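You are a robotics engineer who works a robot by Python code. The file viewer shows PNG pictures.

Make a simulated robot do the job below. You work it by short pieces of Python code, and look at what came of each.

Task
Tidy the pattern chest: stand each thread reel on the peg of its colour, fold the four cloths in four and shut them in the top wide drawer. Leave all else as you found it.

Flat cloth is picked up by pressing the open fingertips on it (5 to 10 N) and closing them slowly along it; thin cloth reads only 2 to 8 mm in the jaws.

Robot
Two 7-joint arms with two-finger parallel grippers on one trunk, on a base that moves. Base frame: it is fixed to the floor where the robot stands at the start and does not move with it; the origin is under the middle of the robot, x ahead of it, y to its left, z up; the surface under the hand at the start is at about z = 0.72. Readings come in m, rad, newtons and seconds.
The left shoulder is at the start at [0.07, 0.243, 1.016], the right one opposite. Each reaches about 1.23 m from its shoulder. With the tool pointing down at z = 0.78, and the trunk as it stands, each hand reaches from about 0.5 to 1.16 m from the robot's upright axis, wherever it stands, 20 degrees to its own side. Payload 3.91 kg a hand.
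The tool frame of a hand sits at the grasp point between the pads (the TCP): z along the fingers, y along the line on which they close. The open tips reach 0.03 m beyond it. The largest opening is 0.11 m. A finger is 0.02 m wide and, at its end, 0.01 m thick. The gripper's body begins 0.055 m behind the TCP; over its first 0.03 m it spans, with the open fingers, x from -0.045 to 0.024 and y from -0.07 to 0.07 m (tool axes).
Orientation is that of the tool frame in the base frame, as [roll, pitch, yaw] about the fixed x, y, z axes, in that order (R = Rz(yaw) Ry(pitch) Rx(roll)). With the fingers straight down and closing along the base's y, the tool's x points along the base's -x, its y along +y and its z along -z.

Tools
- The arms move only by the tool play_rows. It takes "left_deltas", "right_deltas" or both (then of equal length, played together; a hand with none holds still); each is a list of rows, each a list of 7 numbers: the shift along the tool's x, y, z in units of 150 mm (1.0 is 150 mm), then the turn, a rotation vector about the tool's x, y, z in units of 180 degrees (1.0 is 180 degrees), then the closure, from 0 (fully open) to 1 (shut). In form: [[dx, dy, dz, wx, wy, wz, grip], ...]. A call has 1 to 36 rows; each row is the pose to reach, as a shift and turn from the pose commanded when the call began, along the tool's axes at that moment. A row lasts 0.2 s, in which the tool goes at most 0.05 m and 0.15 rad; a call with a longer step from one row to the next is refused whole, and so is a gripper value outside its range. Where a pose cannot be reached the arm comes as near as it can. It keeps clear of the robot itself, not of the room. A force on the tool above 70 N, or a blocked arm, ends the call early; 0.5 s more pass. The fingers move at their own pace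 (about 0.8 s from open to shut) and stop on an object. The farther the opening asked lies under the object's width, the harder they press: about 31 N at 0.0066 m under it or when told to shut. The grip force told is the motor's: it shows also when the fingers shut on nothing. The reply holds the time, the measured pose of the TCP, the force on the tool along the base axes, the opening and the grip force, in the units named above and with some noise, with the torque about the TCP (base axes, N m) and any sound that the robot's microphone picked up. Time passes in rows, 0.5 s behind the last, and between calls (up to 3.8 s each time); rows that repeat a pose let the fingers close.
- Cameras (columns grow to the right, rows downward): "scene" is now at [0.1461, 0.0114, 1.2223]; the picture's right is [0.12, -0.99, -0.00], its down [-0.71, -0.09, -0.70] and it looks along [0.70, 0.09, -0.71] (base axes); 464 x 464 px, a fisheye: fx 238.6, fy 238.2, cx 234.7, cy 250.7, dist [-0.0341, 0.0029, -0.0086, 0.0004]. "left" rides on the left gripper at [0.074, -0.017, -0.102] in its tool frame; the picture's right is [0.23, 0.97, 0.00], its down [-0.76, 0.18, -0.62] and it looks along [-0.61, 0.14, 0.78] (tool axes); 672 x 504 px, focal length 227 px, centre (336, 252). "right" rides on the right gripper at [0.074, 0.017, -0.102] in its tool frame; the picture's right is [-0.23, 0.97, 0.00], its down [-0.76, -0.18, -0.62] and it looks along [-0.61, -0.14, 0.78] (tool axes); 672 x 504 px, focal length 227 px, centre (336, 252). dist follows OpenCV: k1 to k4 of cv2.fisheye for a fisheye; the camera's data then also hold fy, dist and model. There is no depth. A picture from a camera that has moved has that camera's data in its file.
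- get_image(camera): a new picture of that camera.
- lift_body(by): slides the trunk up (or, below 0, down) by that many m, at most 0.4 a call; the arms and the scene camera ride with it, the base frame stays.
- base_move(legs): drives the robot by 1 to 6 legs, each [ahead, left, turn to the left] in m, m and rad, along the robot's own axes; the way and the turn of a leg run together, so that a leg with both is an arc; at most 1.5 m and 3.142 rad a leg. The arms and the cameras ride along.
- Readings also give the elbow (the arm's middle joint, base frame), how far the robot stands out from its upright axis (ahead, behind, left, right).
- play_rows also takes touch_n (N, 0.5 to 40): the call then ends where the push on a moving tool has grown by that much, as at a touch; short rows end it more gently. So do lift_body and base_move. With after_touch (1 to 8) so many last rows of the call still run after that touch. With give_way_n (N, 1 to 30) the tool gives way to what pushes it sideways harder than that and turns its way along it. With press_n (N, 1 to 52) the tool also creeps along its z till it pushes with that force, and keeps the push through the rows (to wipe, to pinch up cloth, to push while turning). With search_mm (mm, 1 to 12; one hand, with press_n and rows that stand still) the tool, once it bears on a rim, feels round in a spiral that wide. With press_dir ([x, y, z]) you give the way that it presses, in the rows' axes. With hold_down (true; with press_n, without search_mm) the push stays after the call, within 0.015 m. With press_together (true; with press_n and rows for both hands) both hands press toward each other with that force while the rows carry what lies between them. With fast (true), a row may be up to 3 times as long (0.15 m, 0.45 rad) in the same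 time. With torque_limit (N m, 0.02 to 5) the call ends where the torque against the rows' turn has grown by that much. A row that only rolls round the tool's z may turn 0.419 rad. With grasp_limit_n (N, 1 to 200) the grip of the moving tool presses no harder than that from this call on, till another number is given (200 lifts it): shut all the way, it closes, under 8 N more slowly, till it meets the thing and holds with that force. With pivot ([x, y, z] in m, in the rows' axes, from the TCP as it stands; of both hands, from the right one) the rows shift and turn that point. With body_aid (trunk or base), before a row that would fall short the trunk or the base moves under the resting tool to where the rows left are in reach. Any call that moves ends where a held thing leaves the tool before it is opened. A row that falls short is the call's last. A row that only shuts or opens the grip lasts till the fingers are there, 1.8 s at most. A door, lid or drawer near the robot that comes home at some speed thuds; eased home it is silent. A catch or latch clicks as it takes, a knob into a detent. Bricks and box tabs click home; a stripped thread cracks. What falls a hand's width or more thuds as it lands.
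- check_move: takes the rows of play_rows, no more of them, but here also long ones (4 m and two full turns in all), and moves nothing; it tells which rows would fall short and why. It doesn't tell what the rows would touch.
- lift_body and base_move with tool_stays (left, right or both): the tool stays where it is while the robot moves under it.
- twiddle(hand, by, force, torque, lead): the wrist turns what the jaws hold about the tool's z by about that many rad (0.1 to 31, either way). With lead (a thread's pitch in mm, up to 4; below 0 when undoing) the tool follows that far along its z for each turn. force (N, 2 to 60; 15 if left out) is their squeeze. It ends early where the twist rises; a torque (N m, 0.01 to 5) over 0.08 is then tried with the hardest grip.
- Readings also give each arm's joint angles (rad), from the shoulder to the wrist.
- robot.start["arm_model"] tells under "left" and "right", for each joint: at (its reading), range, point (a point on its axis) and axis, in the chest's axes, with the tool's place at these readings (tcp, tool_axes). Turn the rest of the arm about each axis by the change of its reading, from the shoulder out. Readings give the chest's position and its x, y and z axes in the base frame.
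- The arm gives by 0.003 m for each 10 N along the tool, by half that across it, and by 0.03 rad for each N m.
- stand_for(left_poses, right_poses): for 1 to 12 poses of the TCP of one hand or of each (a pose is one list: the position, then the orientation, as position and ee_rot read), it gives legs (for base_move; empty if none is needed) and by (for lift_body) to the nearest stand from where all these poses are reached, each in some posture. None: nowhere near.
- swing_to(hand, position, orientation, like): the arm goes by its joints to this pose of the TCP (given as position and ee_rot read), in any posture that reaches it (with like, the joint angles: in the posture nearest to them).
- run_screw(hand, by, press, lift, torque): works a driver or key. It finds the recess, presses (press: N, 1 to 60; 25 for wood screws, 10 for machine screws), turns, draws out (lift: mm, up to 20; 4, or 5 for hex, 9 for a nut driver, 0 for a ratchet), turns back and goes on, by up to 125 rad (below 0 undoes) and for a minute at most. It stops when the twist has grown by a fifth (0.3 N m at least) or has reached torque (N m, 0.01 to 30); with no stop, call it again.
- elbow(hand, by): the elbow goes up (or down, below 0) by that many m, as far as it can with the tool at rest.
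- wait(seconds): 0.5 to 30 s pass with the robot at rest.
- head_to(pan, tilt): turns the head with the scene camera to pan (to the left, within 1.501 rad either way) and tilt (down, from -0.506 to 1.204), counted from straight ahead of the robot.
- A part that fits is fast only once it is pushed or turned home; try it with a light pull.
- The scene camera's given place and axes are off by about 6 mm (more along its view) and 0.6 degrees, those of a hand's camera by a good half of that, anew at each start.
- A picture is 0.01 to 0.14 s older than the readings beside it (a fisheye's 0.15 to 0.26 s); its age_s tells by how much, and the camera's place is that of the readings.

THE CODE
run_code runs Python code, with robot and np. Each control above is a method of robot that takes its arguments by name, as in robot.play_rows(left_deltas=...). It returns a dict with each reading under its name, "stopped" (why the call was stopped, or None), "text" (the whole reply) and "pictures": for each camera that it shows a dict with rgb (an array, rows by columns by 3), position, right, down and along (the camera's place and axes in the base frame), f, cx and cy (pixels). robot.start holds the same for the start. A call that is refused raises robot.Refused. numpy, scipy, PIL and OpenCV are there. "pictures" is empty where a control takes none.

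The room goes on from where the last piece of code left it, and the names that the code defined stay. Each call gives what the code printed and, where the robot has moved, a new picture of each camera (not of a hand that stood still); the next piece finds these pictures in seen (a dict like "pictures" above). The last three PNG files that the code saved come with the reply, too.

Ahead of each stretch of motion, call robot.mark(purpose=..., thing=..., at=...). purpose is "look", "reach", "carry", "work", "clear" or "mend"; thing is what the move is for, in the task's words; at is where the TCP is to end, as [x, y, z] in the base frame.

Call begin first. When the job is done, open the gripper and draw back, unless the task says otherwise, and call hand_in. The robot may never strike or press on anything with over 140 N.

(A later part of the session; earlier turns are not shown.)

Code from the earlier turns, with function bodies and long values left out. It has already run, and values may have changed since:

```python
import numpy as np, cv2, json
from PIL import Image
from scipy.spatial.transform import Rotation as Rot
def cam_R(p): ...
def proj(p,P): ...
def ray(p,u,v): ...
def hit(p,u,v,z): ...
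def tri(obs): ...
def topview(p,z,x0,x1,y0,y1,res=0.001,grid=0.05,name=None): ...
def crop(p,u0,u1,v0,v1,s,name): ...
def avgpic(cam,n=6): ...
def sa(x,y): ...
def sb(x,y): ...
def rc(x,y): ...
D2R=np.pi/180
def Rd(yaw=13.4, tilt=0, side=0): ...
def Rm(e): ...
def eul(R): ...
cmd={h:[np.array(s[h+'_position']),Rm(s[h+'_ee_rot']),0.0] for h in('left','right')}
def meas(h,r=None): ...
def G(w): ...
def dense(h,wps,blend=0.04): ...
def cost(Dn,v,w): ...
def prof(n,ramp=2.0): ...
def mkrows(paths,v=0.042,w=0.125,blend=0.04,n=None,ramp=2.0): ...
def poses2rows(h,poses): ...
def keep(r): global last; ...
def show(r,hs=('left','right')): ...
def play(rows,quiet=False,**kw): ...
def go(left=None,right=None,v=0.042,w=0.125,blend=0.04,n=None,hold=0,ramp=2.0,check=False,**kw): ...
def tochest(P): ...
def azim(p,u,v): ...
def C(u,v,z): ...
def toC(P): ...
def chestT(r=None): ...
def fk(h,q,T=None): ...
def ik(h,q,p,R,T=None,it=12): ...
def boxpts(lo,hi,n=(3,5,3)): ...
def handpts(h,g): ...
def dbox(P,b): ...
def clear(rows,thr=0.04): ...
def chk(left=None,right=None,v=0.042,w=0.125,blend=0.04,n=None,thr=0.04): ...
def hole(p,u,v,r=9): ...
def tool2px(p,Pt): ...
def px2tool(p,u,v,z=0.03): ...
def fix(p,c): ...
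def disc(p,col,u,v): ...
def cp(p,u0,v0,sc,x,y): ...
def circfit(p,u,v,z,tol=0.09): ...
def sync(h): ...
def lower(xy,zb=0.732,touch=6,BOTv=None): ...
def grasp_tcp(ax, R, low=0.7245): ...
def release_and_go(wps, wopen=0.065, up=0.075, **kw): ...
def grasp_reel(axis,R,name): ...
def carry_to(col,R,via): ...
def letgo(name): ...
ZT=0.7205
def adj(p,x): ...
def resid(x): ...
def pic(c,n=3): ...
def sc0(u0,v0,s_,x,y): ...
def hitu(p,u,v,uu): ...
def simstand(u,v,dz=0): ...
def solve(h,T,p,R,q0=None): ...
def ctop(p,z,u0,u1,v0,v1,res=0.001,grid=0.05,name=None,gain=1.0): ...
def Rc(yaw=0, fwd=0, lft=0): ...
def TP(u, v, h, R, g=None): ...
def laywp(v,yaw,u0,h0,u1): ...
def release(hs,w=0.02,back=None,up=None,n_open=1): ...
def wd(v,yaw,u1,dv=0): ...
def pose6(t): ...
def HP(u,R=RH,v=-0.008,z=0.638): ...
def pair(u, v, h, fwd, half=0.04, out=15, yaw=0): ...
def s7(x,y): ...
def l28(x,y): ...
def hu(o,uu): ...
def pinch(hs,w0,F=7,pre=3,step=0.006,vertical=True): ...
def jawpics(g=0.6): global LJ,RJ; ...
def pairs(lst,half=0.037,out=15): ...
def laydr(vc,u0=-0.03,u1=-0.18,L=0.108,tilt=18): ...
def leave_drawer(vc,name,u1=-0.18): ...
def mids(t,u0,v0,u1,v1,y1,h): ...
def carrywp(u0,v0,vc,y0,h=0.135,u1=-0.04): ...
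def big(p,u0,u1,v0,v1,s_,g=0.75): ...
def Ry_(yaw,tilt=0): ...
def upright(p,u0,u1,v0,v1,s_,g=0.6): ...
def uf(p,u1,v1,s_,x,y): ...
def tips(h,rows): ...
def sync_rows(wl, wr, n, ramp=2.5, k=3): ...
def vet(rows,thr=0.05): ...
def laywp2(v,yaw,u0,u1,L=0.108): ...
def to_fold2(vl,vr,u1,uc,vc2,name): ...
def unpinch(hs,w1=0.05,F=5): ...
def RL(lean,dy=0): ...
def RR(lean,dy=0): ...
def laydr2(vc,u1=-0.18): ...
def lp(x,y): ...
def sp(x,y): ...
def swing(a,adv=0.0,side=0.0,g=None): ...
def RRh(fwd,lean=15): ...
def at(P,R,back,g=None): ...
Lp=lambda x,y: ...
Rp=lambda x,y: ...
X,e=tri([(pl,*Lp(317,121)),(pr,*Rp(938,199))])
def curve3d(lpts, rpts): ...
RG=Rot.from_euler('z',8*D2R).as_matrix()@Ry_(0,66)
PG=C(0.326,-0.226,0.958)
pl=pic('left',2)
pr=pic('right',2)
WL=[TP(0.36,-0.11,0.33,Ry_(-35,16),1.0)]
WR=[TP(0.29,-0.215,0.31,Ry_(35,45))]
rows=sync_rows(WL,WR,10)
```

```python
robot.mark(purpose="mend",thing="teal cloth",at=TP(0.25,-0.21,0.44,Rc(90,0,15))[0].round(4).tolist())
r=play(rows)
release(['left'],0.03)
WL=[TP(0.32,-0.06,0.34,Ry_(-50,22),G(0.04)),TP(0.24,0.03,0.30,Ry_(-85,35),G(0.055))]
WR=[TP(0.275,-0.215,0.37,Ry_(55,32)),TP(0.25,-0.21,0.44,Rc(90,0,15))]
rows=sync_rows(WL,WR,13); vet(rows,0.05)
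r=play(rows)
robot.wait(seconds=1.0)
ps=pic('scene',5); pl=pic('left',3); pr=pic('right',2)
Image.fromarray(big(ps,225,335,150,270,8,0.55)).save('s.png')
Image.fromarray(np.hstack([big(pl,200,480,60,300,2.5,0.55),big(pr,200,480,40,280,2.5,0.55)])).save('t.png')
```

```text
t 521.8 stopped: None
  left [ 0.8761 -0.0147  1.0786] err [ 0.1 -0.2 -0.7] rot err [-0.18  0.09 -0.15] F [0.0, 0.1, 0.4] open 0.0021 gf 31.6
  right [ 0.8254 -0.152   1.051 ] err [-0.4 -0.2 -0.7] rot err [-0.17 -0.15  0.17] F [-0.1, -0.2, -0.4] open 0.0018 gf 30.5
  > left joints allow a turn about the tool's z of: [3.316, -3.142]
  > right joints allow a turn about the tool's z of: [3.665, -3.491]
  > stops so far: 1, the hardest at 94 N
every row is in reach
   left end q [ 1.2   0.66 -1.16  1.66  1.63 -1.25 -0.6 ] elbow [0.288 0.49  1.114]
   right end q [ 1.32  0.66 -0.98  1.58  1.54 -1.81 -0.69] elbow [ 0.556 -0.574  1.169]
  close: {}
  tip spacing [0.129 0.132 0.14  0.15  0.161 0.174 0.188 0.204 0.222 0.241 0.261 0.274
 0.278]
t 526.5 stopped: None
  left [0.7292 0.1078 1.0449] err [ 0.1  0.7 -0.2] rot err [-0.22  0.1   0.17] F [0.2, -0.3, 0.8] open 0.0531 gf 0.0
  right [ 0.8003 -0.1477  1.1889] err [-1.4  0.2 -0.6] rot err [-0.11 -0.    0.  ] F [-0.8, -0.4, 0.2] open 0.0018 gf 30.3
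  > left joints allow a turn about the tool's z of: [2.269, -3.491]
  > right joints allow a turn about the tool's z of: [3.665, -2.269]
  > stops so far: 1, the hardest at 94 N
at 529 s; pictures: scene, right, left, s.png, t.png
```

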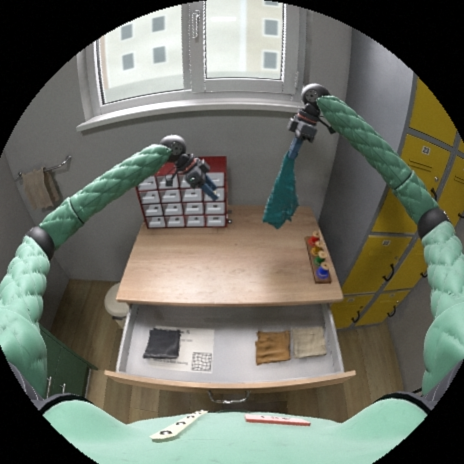

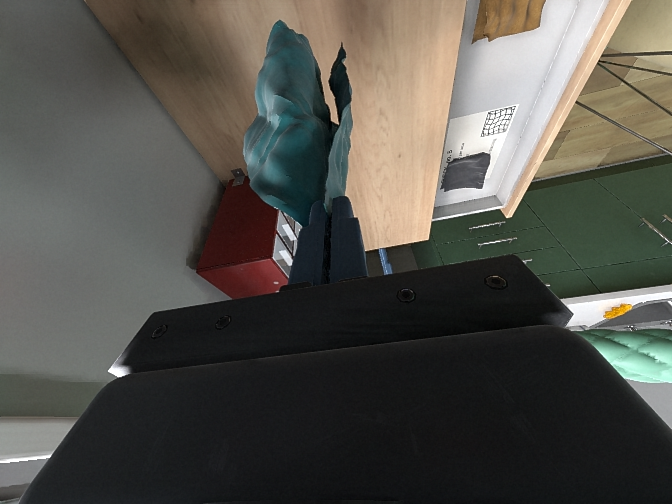

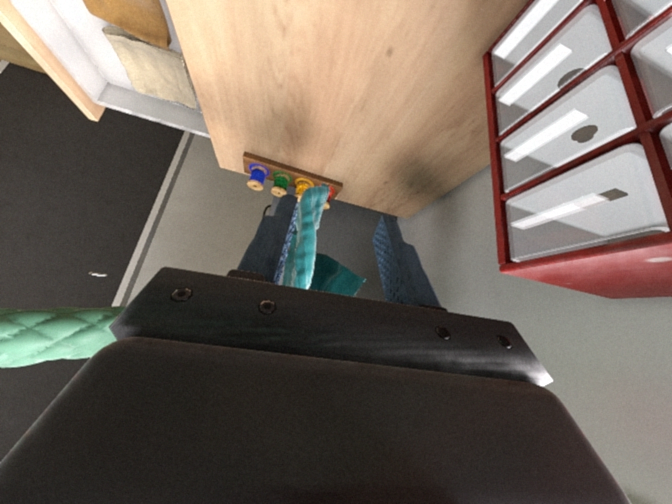

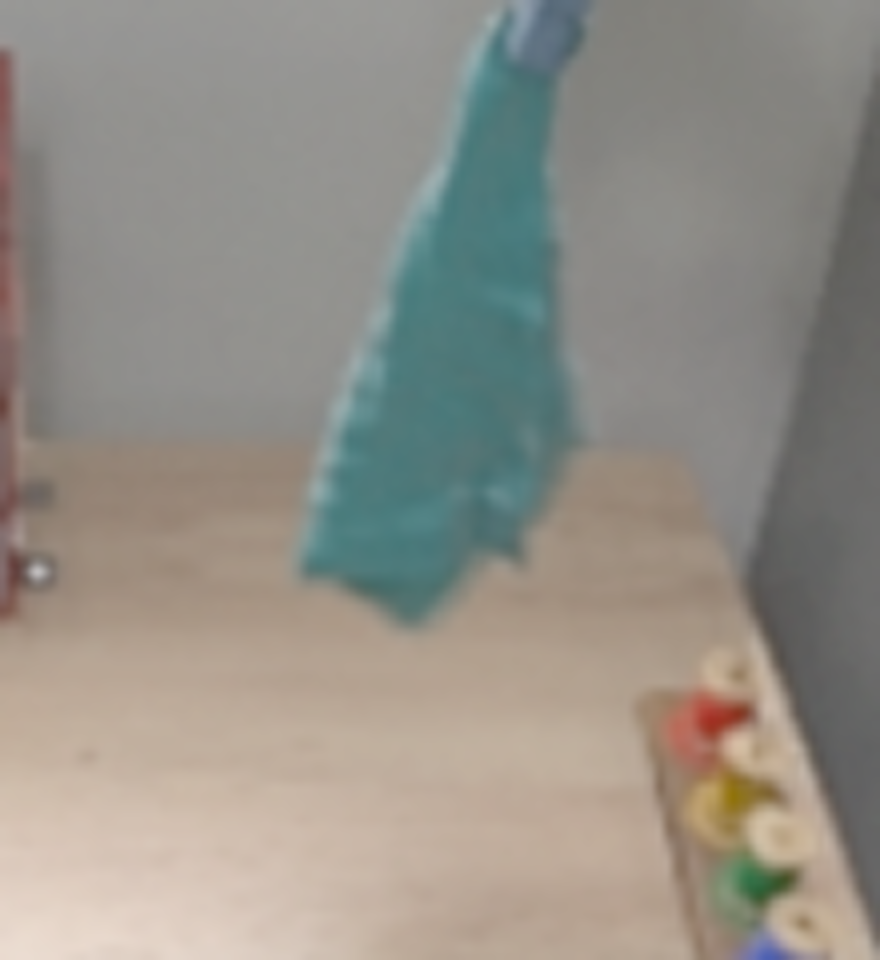

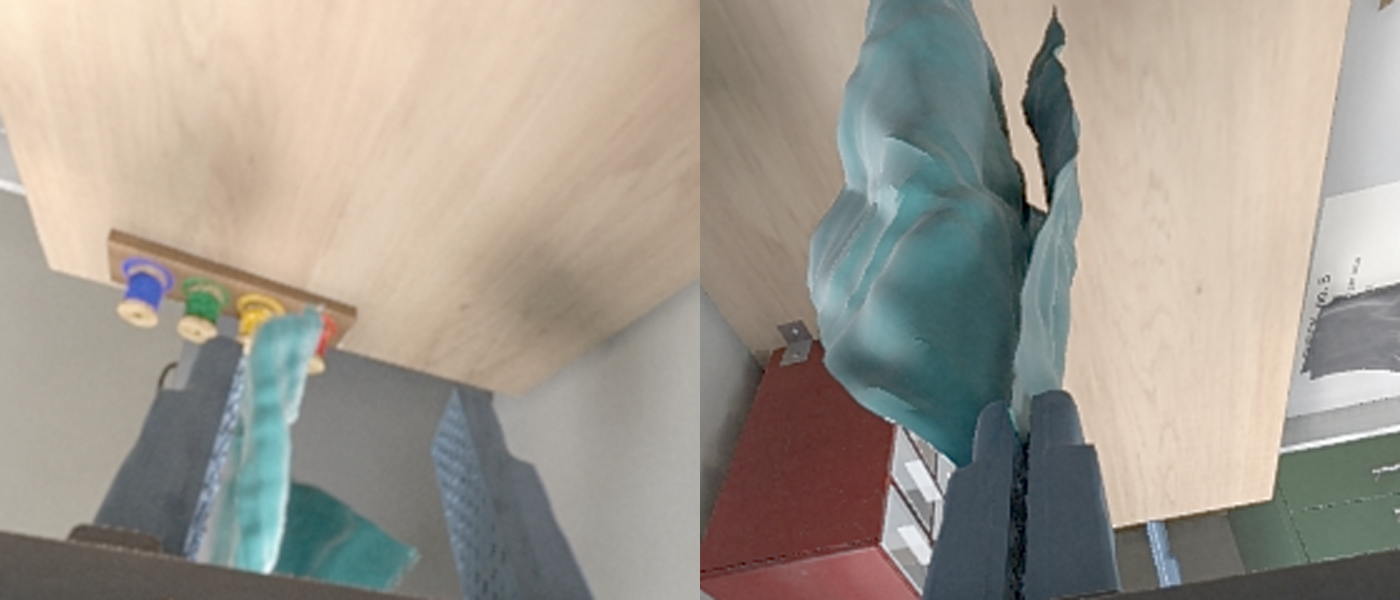

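```python
X,e=tri([(pr,342,42),(ps,225+520/8,150+562/8)]); print('near flap',toC(X).round(3),e)
X,e=tri([(pl,367,281),(ps,225+585/8,150+440/8)]); print('far flap',toC(X).round(3),e, proj(pr,X))
X,e=tri([(pl,328,184),(ps,225+420/8,150+628/8)]); print('bottom',toC(X).round(3),e, proj(pr,X))
X,e=tri([(pl,308,188),(ps,225+303/8,150+572/8)]); print('fold end',toC(X).round(3),e, proj(pr,X))
print(toC(cmd['right'][0]+0.03*cmd['right'][1][:,2]))
Image.fromarray(big(pr,220,380,5,235,4.5,0.55)).save('t.png')
```

```text
near flap [ 0.219 -0.239  0.919] [[-0.4, 3.1], [0.6, 0.3]]
far flap [ 0.364 -0.29   0.953] [[-12.3, -21.4], [-1.1, -12.8]] [191.19609849  32.5518776 ]
bottom [ 0.265 -0.206  0.842] [[-0.3, -0.8], [0.1, -0.4]] [312.48754629  69.82778344]
fold end [ 0.227 -0.137  0.905] [[0.2, 0.6], [-0.1, 0.2]] [348.76653124 128.89081355]
[ 0.25   -0.21    1.1605]
at 529 s; pictures: t.png
```

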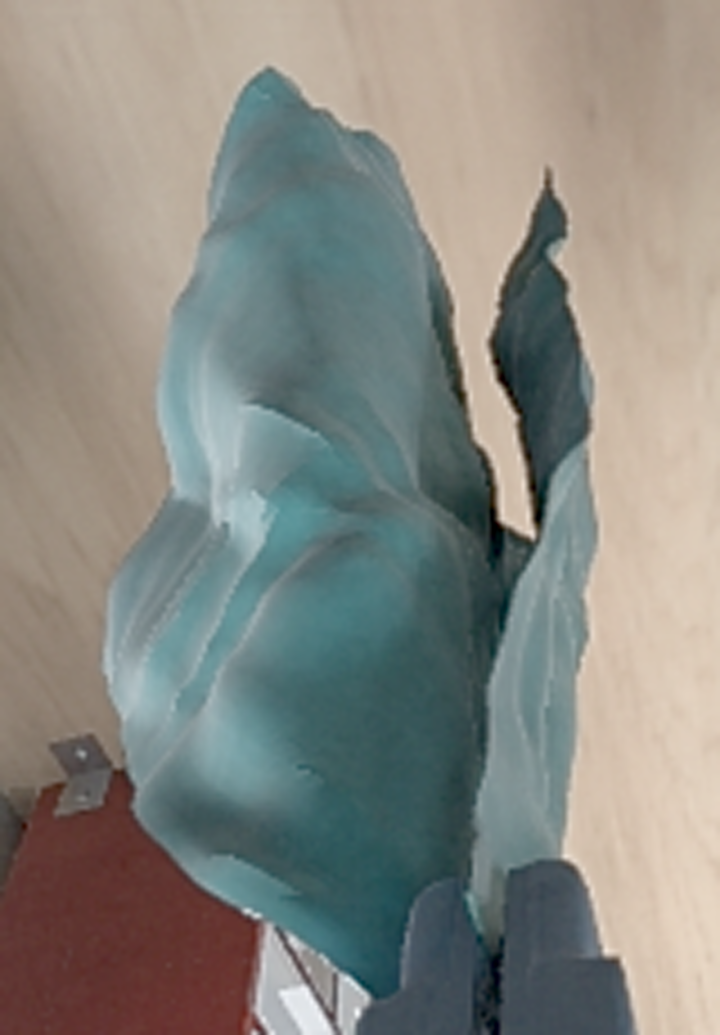

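```python
J=cmd['right'][0]+0.03*cmd['right'][1][:,2]
d=ray(pl,367,281)
for t in np.arange(0.22,0.46,0.03):
    X=pl['position']+t*d; print(round(t,2),toC(X).round(3),round(np.linalg.norm(X-J),3),proj(pr,X).round(0),((proj(ps,X)-[225,150])*8).round(0))
X,e=tri([(pr,279,20),(ps,225+585/8,150+440/8)]); print('far right fold',toC(X).round(3),e,proj(pl,X),np.linalg.norm(X-J))
Image.fromarray(big(pl,270,390,170,310,7,0.5)).save('t.png')
```

```text
0.22 [ 0.292 -0.036  1.046] 0.213 [328. 246.] [ 80. 237.]
0.25 [ 0.303 -0.063  1.04 ] 0.197 [316. 233.] [141. 235.]
0.28 [ 0.315 -0.09   1.035] 0.185 [303. 220.] [200. 234.]
0.31 [ 0.326 -0.117  1.029] 0.178 [289. 205.] [257. 234.]
0.34 [ 0.337 -0.145  1.024] 0.175 [273. 188.] [312. 233.]
0.37 [ 0.348 -0.172  1.018] 0.177 [255. 169.] [366. 233.]
0.4 [ 0.36  -0.199  1.013] 0.184 [234. 148.] [417. 234.]
0.43 [ 0.371 -0.226  1.007] 0.196 [211. 124.] [466. 234.]
0.46 [ 0.382 -0.254  1.002] 0.211 [185.  97.] [514. 235.]
far right fold [ 0.277 -0.277  0.949] [[0.1, 1.8], [0.3, 0.1]] [317.51249196 248.10083218] 0.22338921360119937
at 529 s; pictures: t.png
```

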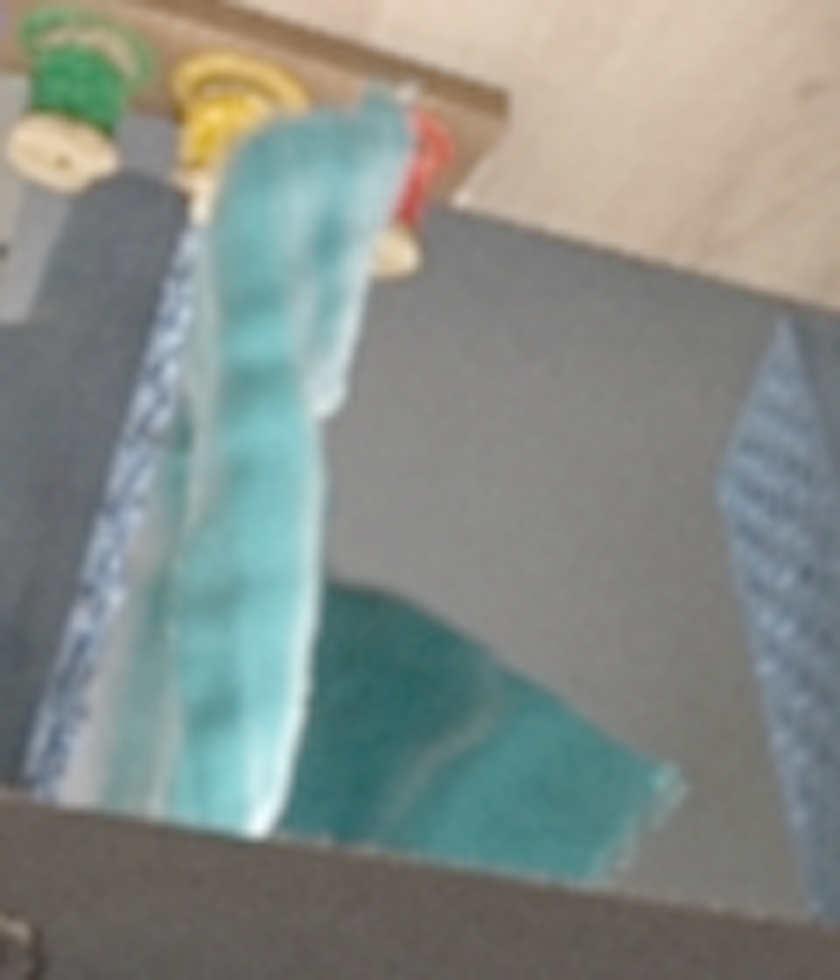

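```python
for h in('left','right'): sync(h)
R0=cmd['right'][1].copy()
WR=[TP(0.245,-0.21,0.43,Rot.from_euler('z',a*D2R).as_matrix()@R0) for a in(40,80)]
WL=[TP(0.235,-0.02,0.33,Rc(-90,0,-48),G(0.06))]
chk(left=WL,right=WR,thr=0.06,w=0.11)
```

```text
15 rows: every row is in reach
   left end q [ 1.15  0.61 -1.07  1.63  1.76 -1.16 -0.72] elbow [0.298 0.471 1.087]
   right end q [ 1.46  0.59 -1.19  1.43  1.66 -2.01 -2.08] elbow [ 0.576 -0.531  1.221]
  close: {}
at 529 s; pictures: scene
```

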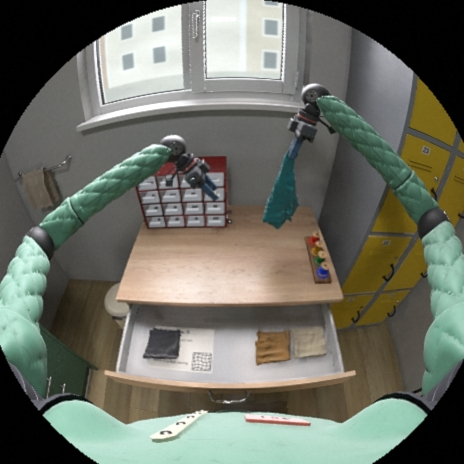

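```python
robot.mark(purpose="mend",thing="teal cloth",at=TP(0.235,-0.12,0.28,Rc(-90,0,-48))[0].round(4).tolist())
r=go(left=WL,right=WR,w=0.11,ramp=3,hold=2)
ps=pic('scene',5); pl=pic('left',3); pr=pic('right',3)
Image.fromarray(big(ps,215,325,150,260,8,0.55)).save('s.png')
Image.fromarray(np.hstack([big(pl,240,440,100,300,3.5,0.55),big(pr,200,400,10,240,3.5*200/230,0.55)[:700]])).save('t.png')
```

```text
t 532.7 stopped: None
  left [0.7362 0.0623 1.0709] err [ 0.1 -0.4  0.3] rot err [ 0.25  0.12 -0.16] F [0.4, -0.6, 1.0] open 0.0592 gf 0.1
  right [ 0.8025 -0.1411  1.1795] err [-0.2 -0.1  0. ] rot err [0.11 0.01 0.07] F [-0.8, -0.5, -0.2] open 0.0018 gf 31.0
  > left joints allow a turn about the tool's z of: [2.269, -3.84]
  > right joints allow a turn about the tool's z of: [5.411, -0.873]
  > stops so far: 1, the hardest at 94 N
at 534 s; pictures: scene, right, left, s.png, t.png
```

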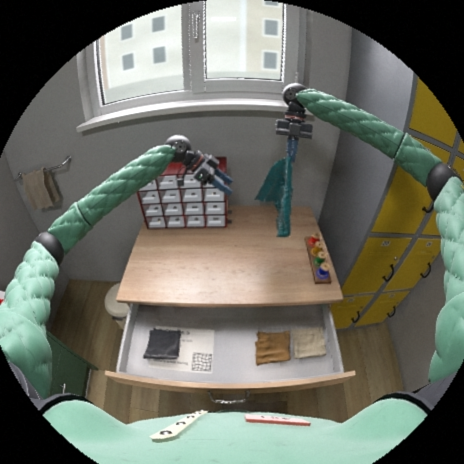

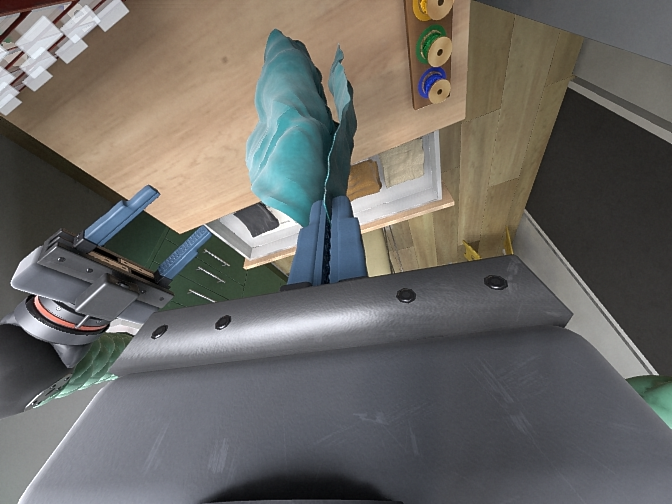

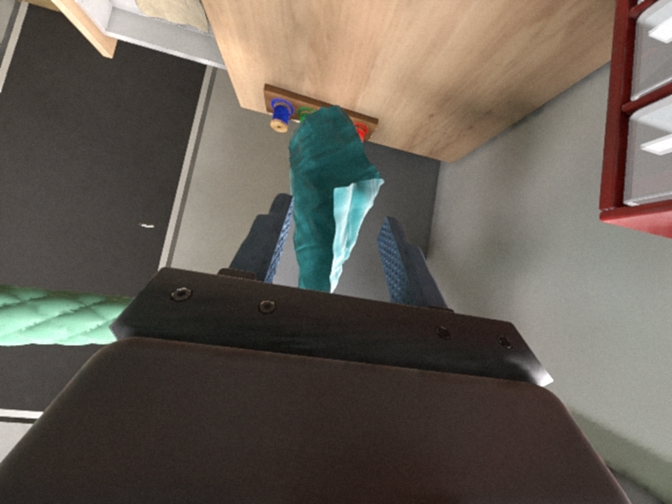

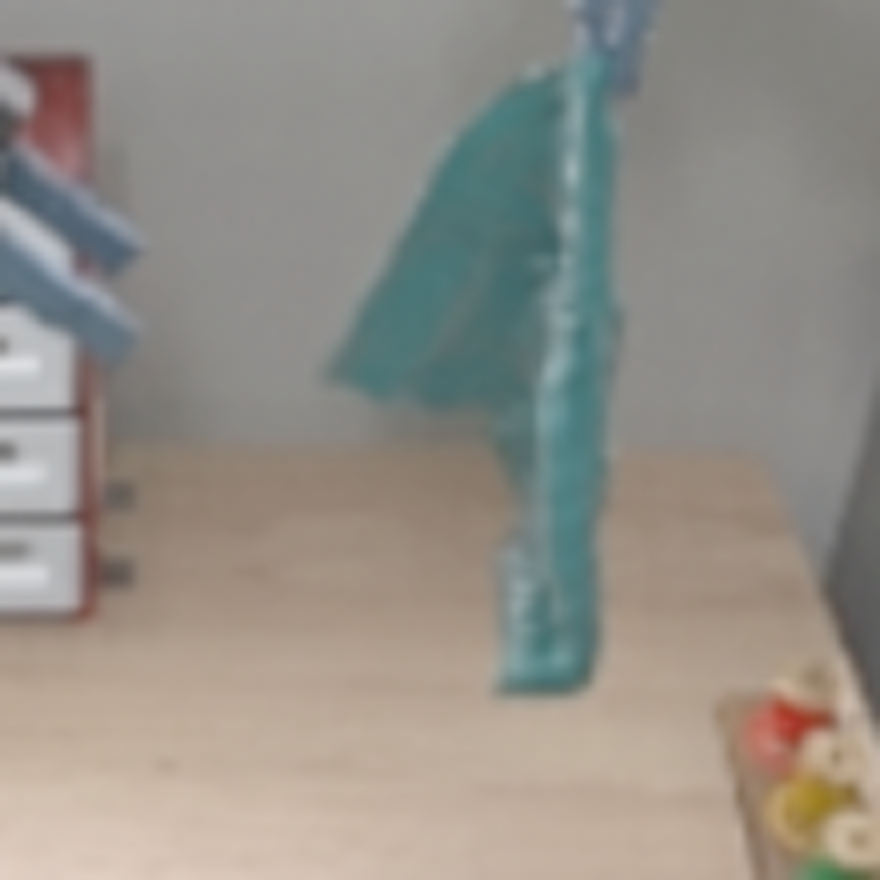

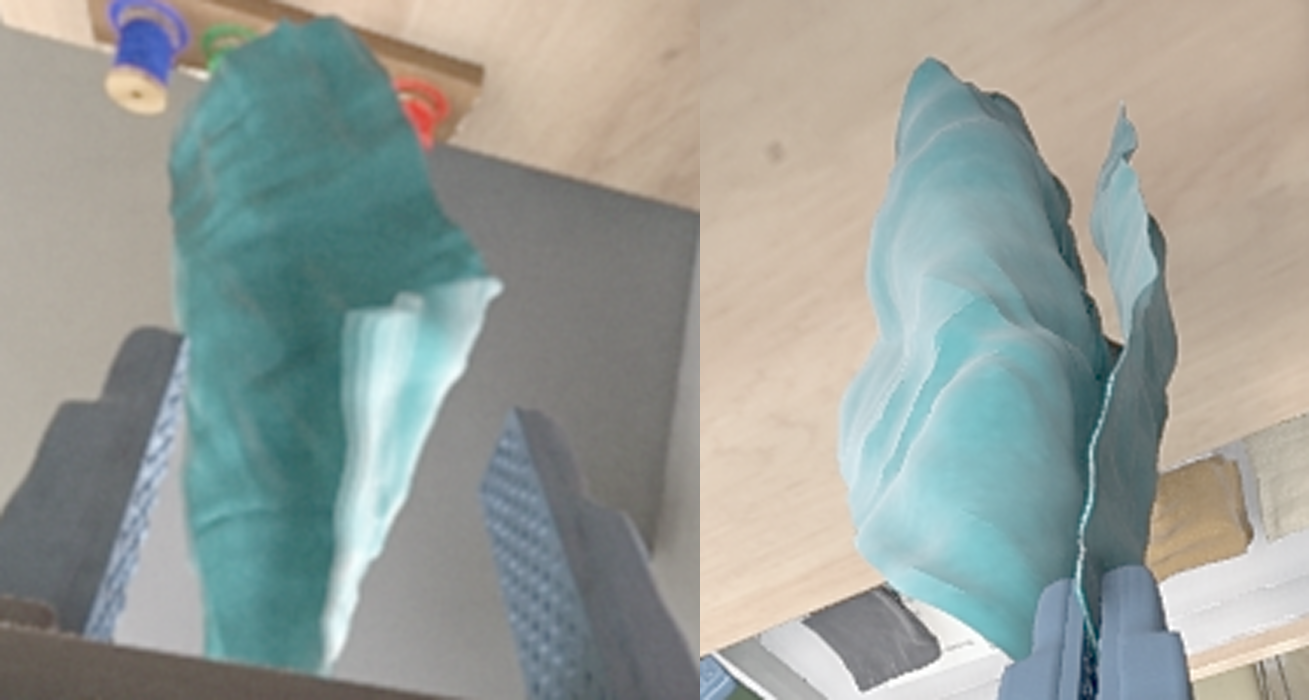

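```python
Lp=lambda x,y:(240+x/3.5,100+y/3.5); Sp=lambda x,y:(215+x/8,150+y/8)
X,e=tri([(pl,*Lp(347,312)),(ps,*Sp(328,378))]); print('tip',toC(X).round(4),e,proj(pr,X)); TIP=X
def curve3d(lpts,spts):
    R_=np.array([Sp(*p) for p in spts]); t=np.linspace(0,len(R_)-1,150); Rd_=np.c_[np.interp(t,range(len(R_)),R_[:,0]),np.interp(t,range(len(R_)),R_[:,1])]
    out=[]
    for p in lpts:
        best=min(((np.abs(np.array(ee)).sum(),tuple(XX)) for XX,ee in (tri([(pl,*Lp(*p)),(ps,*q)]) for q in Rd_)))
        out.append((toC(np.array(best[1])).round(3).tolist(),round(float(best[0]),1)))
    return out
print('upper edge',curve3d([(343,360),(345,420),(342,480),(335,560)],[(328,378),(365,305),(410,230),(450,150),(520,80)]))
print('lower edge',curve3d([(370,309),(398,295),(430,286),(470,280),(500,283)],[(328,378),(375,396),(410,398),(440,410),(495,412),(560,380),(620,320)]))
Image.fromarray(big(pl,315,395,165,265,10,0.6)).save('t.png')
```

```text
tip [ 0.2429 -0.1073  1.0025] [[0.7, 2.3], [-0.2, 0.7]] [247.62969533 152.24052459]
upper edge [([0.244, -0.111, 1.014], 0.3), ([0.248, -0.119, 1.03], 0.1), ([0.252, -0.127, 1.048], 0.2), ([0.256, -0.14, 1.074], 0.1)]
lower edge [([0.252, -0.129, 0.99], 0.7), ([0.261, -0.13, 0.983], 1.5), ([0.271, -0.131, 0.977], 1.0), ([0.282, -0.122, 0.975], 0.1), ([0.315, -0.2, 0.939], 0.1)]
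at 534 s; pictures: t.png
```

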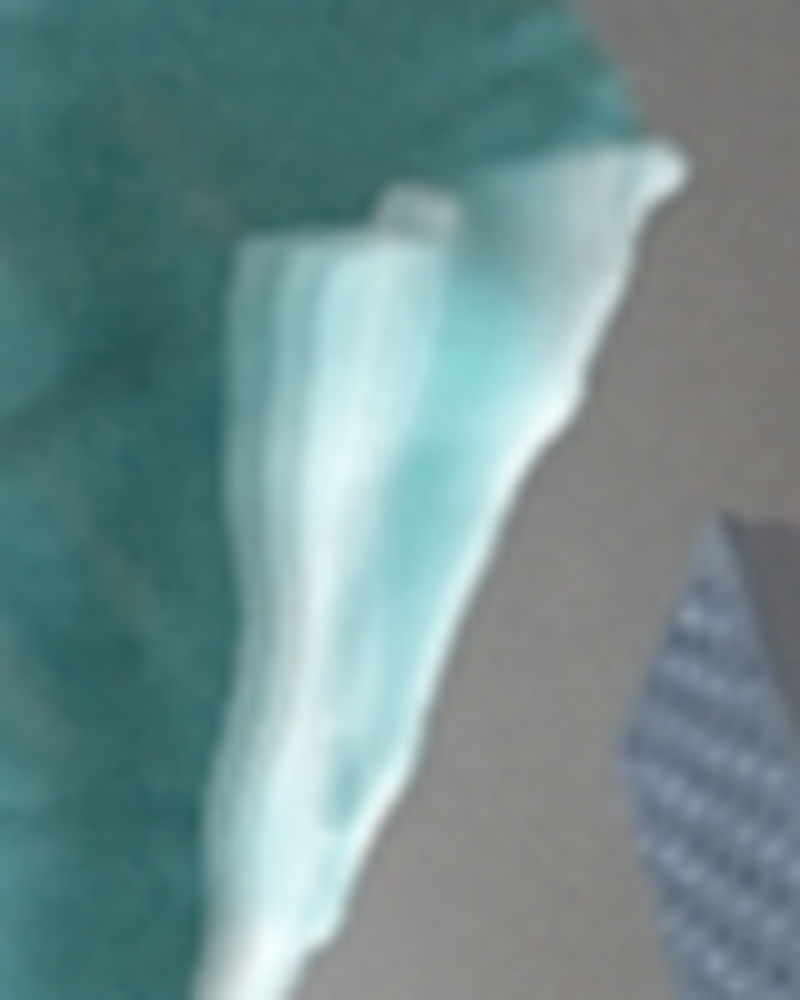

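```python
sync('left'); RG=Ry_(-70,60); PG=C(0.2545,-0.134,1.004)
WL=[at(PG,RG,0.055,G(0.055)),at(PG,RG,0.0,G(0.05))]
chk(left=WL,v=0.025,thr=0.07,blend=0.02)
r=go(left=WL,v=0.025,blend=0.02)
pl=pic('left',2); ps=pic('scene',3)
Image.fromarray(np.hstack([big(pl,260,440,130,290,4,0.55),big(ps,225,305,150,230,8,0.55)])).save('t.png')
```

```text
8 rows: every row is in reach
   left end q [ 1.05  0.51 -1.14  1.68  1.38 -0.74 -0.28] elbow [0.314 0.423 1.033]
  close: {}
t 536.4 stopped: None
  left [ 0.7724 -0.0442  1.0189] err [ 0.1 -0.5 -0.1] rot err [ 0.   -0.19 -0.11] F [0.4, -0.4, 0.9] open 0.0522 gf 0.1
  > left joints allow a turn about the tool's z of: [2.618, -3.665]
  > stops so far: 1, the hardest at 94 N
at 536 s; pictures: scene, left, t.png
```

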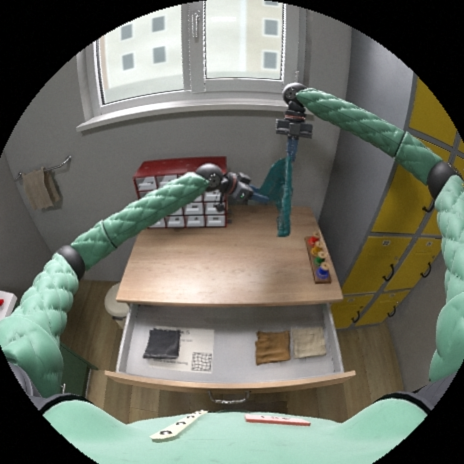

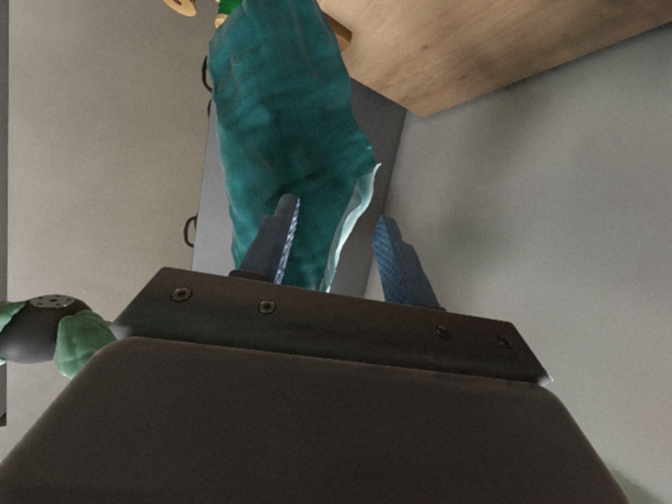

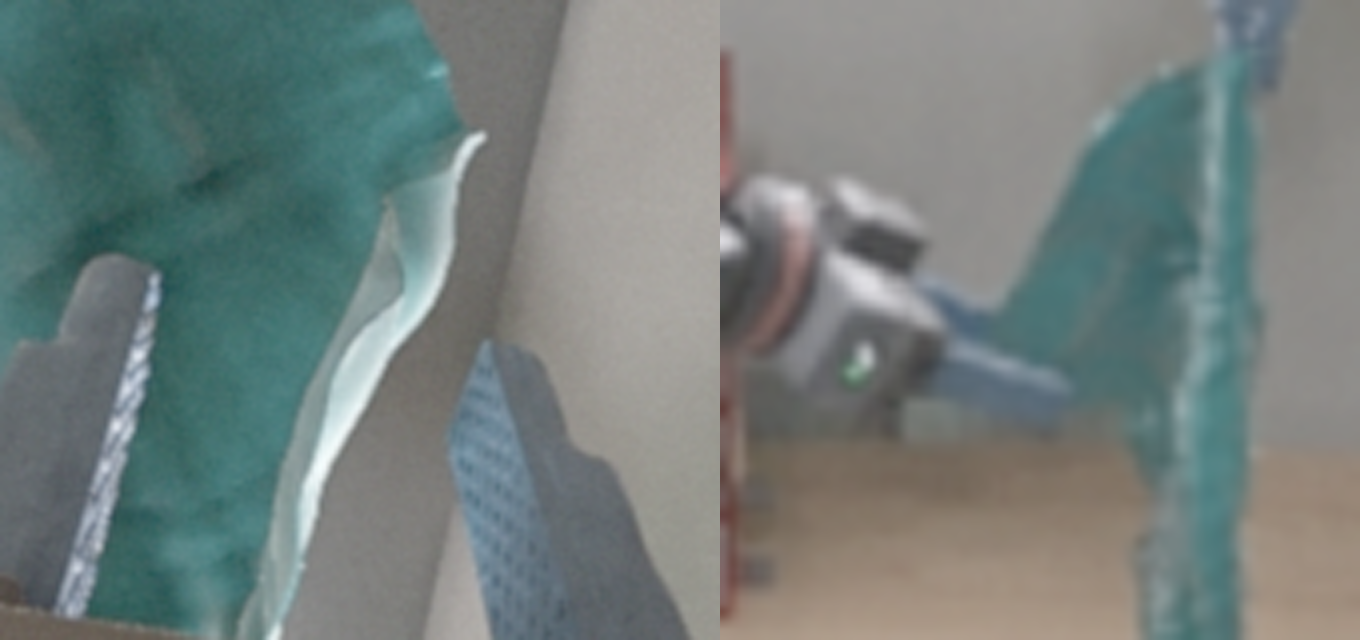

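```python
r=play({'left':np.array([np.r_[np.zeros(6),g] for g in(G(0.03),G(0.012),1,1,1)])})
pl=pic('left',2); Image.fromarray(big(pl,260,440,130,290,5,0.55)).save('t.png')
for h in('left','right'): sync(h)
WL=[TP(0.265,-0.09,0.30,Ry_(-78,42)),TP(0.29,-0.055,0.295,Ry_(-86,25)),TP(0.305,-0.042,0.28,Rc(-90,0,-12))]
WR=[TP(0.26,-0.22,0.385,Ry_(140,14)),TP(0.285,-0.228,0.325,Ry_(110,13)),TP(0.305,-0.232,0.28,Rc(90,0,12))]
rows=sync_rows(WL,WR,16); vet(rows,0.05)
print(max(np.linalg.norm(np.diff(np.vstack([np.zeros(7),q]),axis=0)[:,3:6],axis=1).max()*np.pi for q in rows.values()))
```

```text
t 543.1 stopped: None
  left [ 0.7727 -0.0438  1.0193] err [ 0.4 -0.1  0.3] rot err [ 0.14 -0.2  -0.19] F [0.6, -0.2, 1.0] open 0.0018 gf 31.2
  > left joints allow a turn about the tool's z of: [2.618, -3.665]
  > stops so far: 1, the hardest at 94 N
every row is in reach
   left end q [ 1.4   0.38 -1.38  1.35  1.51 -1.49 -0.63] elbow [0.403 0.378 1.179]
   right end q [ 1.53  0.7  -1.59  1.44  1.7  -1.38 -0.85] elbow [ 0.558 -0.585  1.24 ]
  close: {('left', 'body', 'cab'): (0.041, 15), ('left', 'body', 'cabhandles'): (0.047, 15)}
  tip spacing [0.164 0.161 0.156 0.154 0.153 0.155 0.158 0.161 0.166 0.17  0.174 0.178
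 0.182 0.187 0.189 0.19 ]
0.10284381603984619
at 543 s; pictures: scene, left, t.png
```

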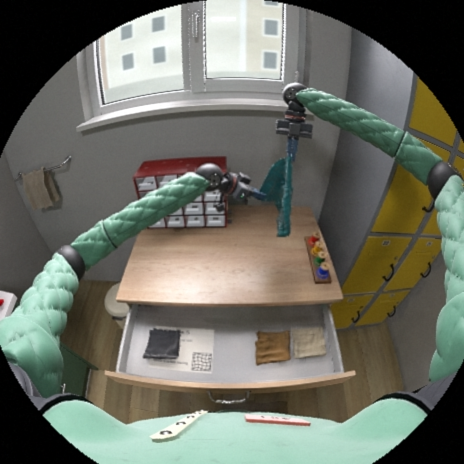

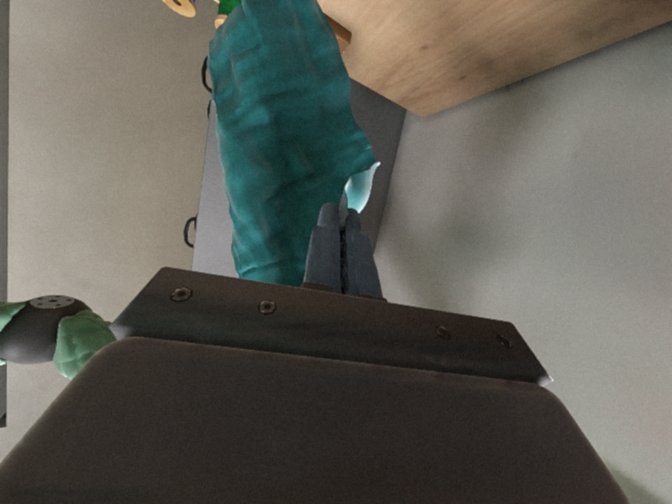

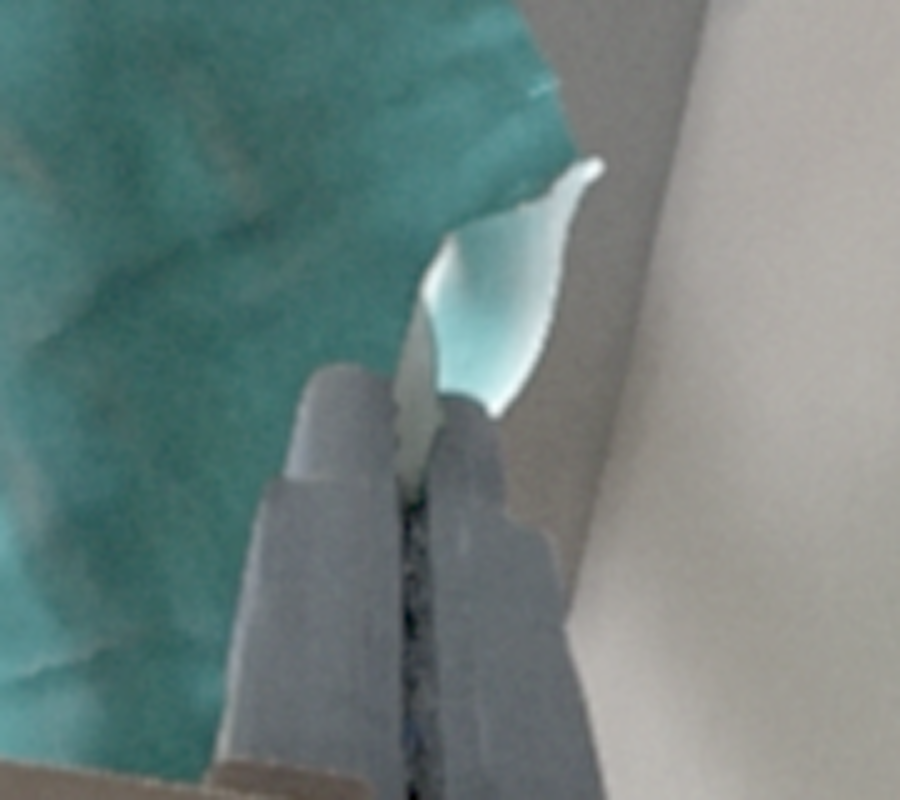

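```python
WL[-1]=TP(0.305,-0.04,0.275,Rc(-90,0,-5)); WR[-1]=TP(0.305,-0.234,0.275,Rc(90,0,5))
rows=sync_rows(WL,WR,17); vet(rows,0.04)
robot.mark(purpose="mend",thing="teal cloth",at=TP(0.06,-0.04,0.016,Rc(-90,45))[0].round(4).tolist())
r=play(rows)
ps=pic('scene',4); Image.fromarray(big(ps,210,330,165,265,8,0.55)).save('s.png')
```

```text
every row is in reach
   left end q [ 1.43  0.35 -1.43  1.33  1.47 -1.55 -0.6 ] elbow [0.414 0.363 1.192]
   right end q [ 1.56  0.67 -1.63  1.44  1.63 -1.44 -0.81] elbow [ 0.565 -0.57   1.251]
  close: {}
  tip spacing [0.164 0.161 0.157 0.154 0.153 0.154 0.157 0.16  0.164 0.168 0.172 0.176
 0.18  0.185 0.19  0.193 0.194]
t 547.0 stopped: None
  left [0.8134 0.04   1.0249] err [ 0.  -0.3 -0.5] rot err [-0.3  -0.16  0.08] F [-0.2, -0.1, 0.9] open 0.0018 gf 31.1
  right [ 0.8604 -0.1534  1.025 ] err [ 0.9  0.1 -0.4] rot err [ 0.01 -0.09  0.1 ] F [-0.2, -0.3, -0.1] open 0.0018 gf 31.1
  > left joints allow a turn about the tool's z of: [2.269, -3.84]
  > right joints allow a turn about the tool's z of: [3.84, -2.094]
  > stops so far: 1, the hardest at 94 N
at 548 s; pictures: scene, right, left, s.png
```

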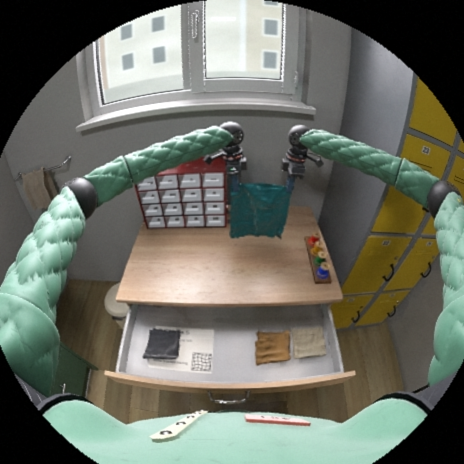

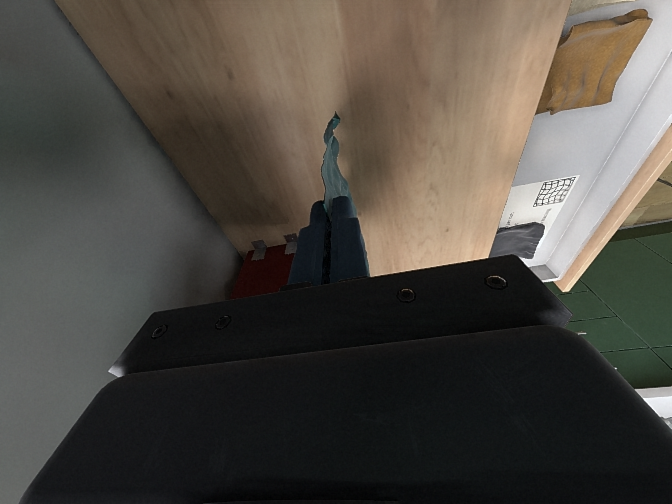

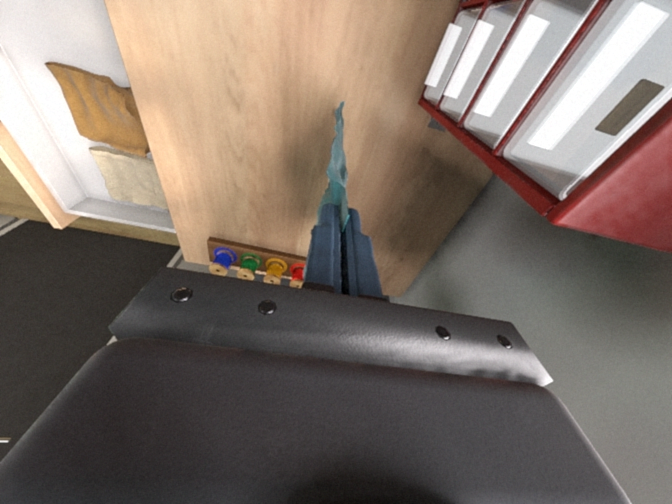

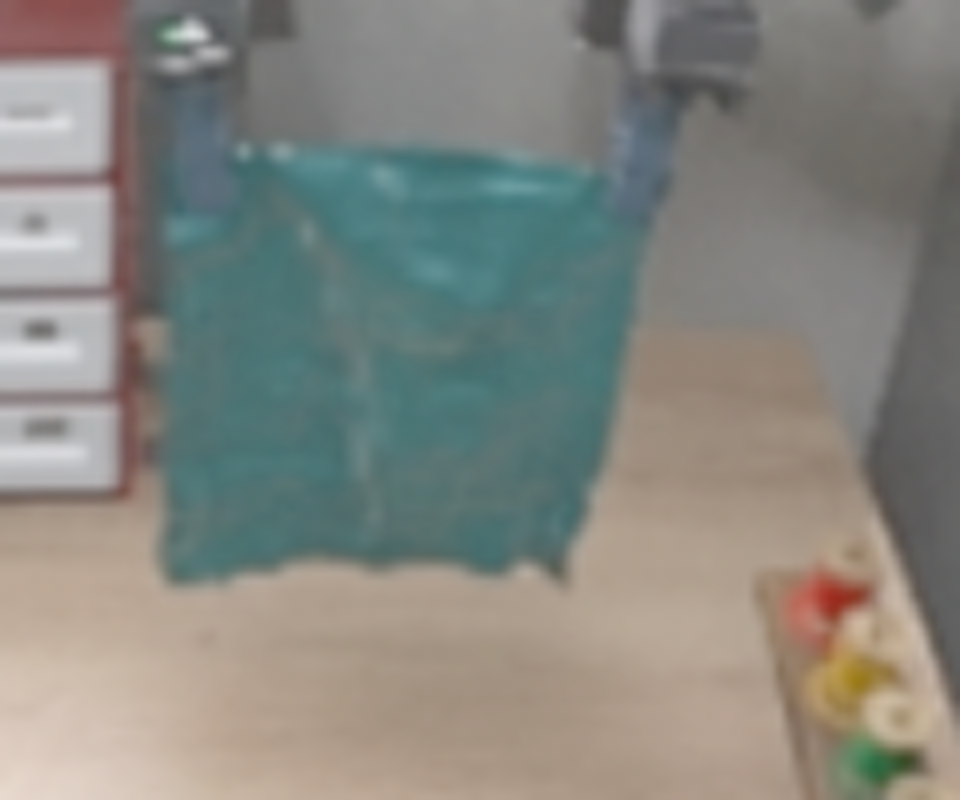

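```python
path=[(0.312,0.245,8),(0.28,0.222,18),(0.21,0.155,30),(0.12,0.06,42),(0.085,0.022,45),(0.068,0.016,45)]
WL=[TP(u,-0.037,h,Rc(-90,t,-2)) for u,h,t in path]; WR=[TP(u,-0.237,h,Rc(90,t,2)) for u,h,t in path]
rows=sync_rows(WL,WR,20); vet(rows,0.035)
r=play(rows)
ps=pic('scene',5); ctop(ps,ZT+0.003,0.0,0.38,-0.34,0.06,res=0.0006,gain=1.6,name='t.png')
```

```text
every row is in reach
   left end q [ 1.09  0.52 -1.82  2.01  0.17 -1.41  0.2 ] elbow [0.31  0.424 1.028]
   right end q [ 1.1   0.94 -1.85  2.12  0.09 -1.12  0.12] elbow [ 0.453 -0.71   1.094]
  close: {('left', 'fing', 'chest'): (0.007, 19), ('right', 'fing', 'chest'): (0.007, 19)}
  tip spacing [0.195 0.198 0.2   0.2   0.2   0.2   0.2   0.2   0.2   0.2   0.2   0.2
 0.2   0.2   0.2   0.2   0.2   0.2   0.2   0.2  ]
t 552.9 stopped: None
  left [ 0.5622 -0.0198  0.7571] err [ 0.3 -1.7 -0.6] rot err [ 0.06 -0.1   0.35] F [0.6, 0.4, 1.2] open 0.0018 gf 30.8
  right [ 0.6103 -0.2143  0.7575] err [ 1.6  0.4 -0.2] rot err [ 0.18  0.05 -0.1 ] F [-0.4, -0.3, 0.1] open 0.0018 gf 31.0
  > left joints allow a turn about the tool's z of: [3.84, -4.189]
  > right joints allow a turn about the tool's z of: [4.538, -3.665]
  > stops so far: 1, the hardest at 94 N
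at 553 s; pictures: scene, right, left, t.png
```

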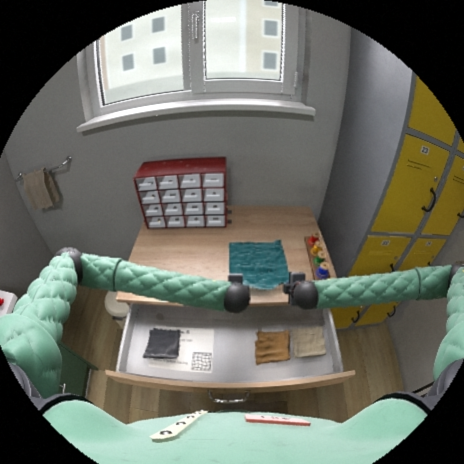

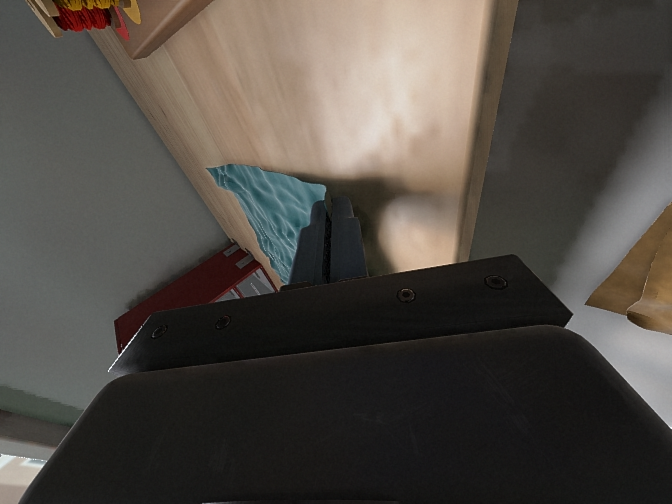

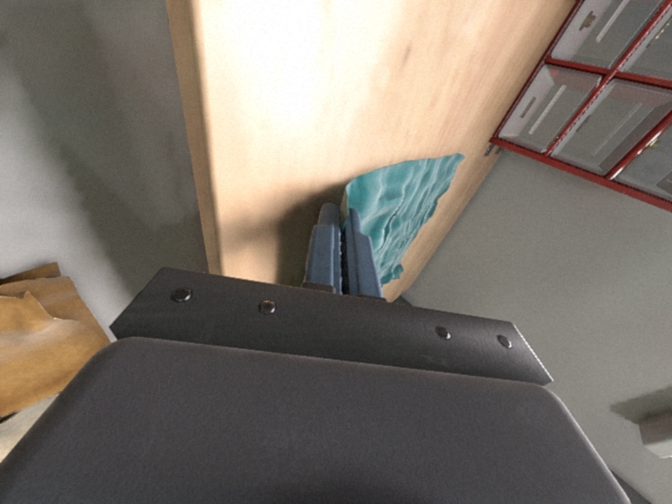

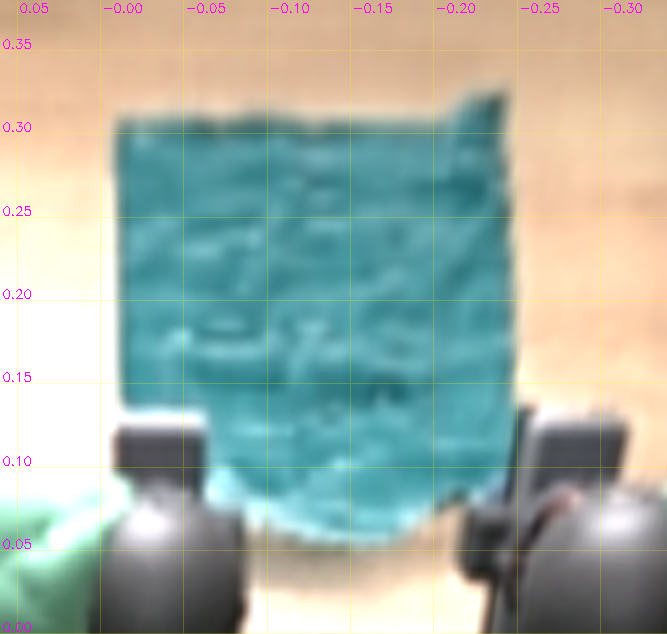

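```python
robot.mark(purpose="reach",thing="teal cloth",at=TP(0.178,-0.047,0.008,Rc(-90))[0].round(4).tolist())
release(['left','right'],0.018)
WL=[TP(0.035,-0.037,0.032,Rc(-90,43,-2),G(0.018)),TP(0.06,-0.039,0.075,Rc(-90,26),G(0.03)),TP(0.178,-0.047,0.06,Rc(-90),G(0.05))]
WR=[TP(0.035,-0.237,0.032,Rc(90,43,2),G(0.018)),TP(0.06,-0.233,0.075,Rc(90,26),G(0.03)),TP(0.178,-0.218,0.06,Rc(90),G(0.05))]
rows=sync_rows(WL,WR,14); vet(rows,0.02)
r=play(rows)
pl=pic('left',3); pr=pic('right',3); ps=pic('scene',4)
a=ctop(pl,ZT+0.003,0.01,0.35,-0.30,0.03,res=0.0006,gain=1.3); b=ctop(pr,ZT+0.003,0.01,0.35,-0.30,0.03,res=0.0006,gain=1.5)
Image.fromarray(np.hstack([a,b])).save('t.png'); ctop(ps,ZT+0.003,0.01,0.35,-0.30,0.03,res=0.0006,gain=1.6,name='s.png')
```

```text
every row is in reach
   left end q [ 1.22  0.4  -1.57  1.54  1.25 -1.42 -0.4 ] elbow [0.371 0.377 1.085]
   right end q [ 1.35  0.72 -1.76  1.67  1.36 -1.26 -0.57] elbow [ 0.539 -0.599  1.159]
  close: {('left', 'fing', 'chest'): (0.002, 0), ('right', 'fing', 'chest'): (0.002, 0)}
  tip spacing [0.199 0.2   0.2   0.199 0.198 0.196 0.193 0.191 0.187 0.183 0.179 0.175
 0.172 0.171]
t 557.0 stopped: None
  left [0.6919 0.0019 0.8104] err [-0.1  0.4 -0.1] rot err [-0.21  0.16 -0.1 ] F [-0.1, 0.2, 0.9] open 0.0498 gf 0.1
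  right [ 0.7316 -0.164   0.8114] err [-0.1  0.8  0.9] rot err [-0.06 -0.23 -0.12] F [-0.3, -0.7, -0.2] open 0.0498 gf 0.1
  > left joints allow a turn about the tool's z of: [2.618, -4.014]
  > right joints allow a turn about the tool's z of: [3.665, -2.443]
  > stops so far: 1, the hardest at 94 N
at 557 s; pictures: scene, right, left, t.png, s.png
```

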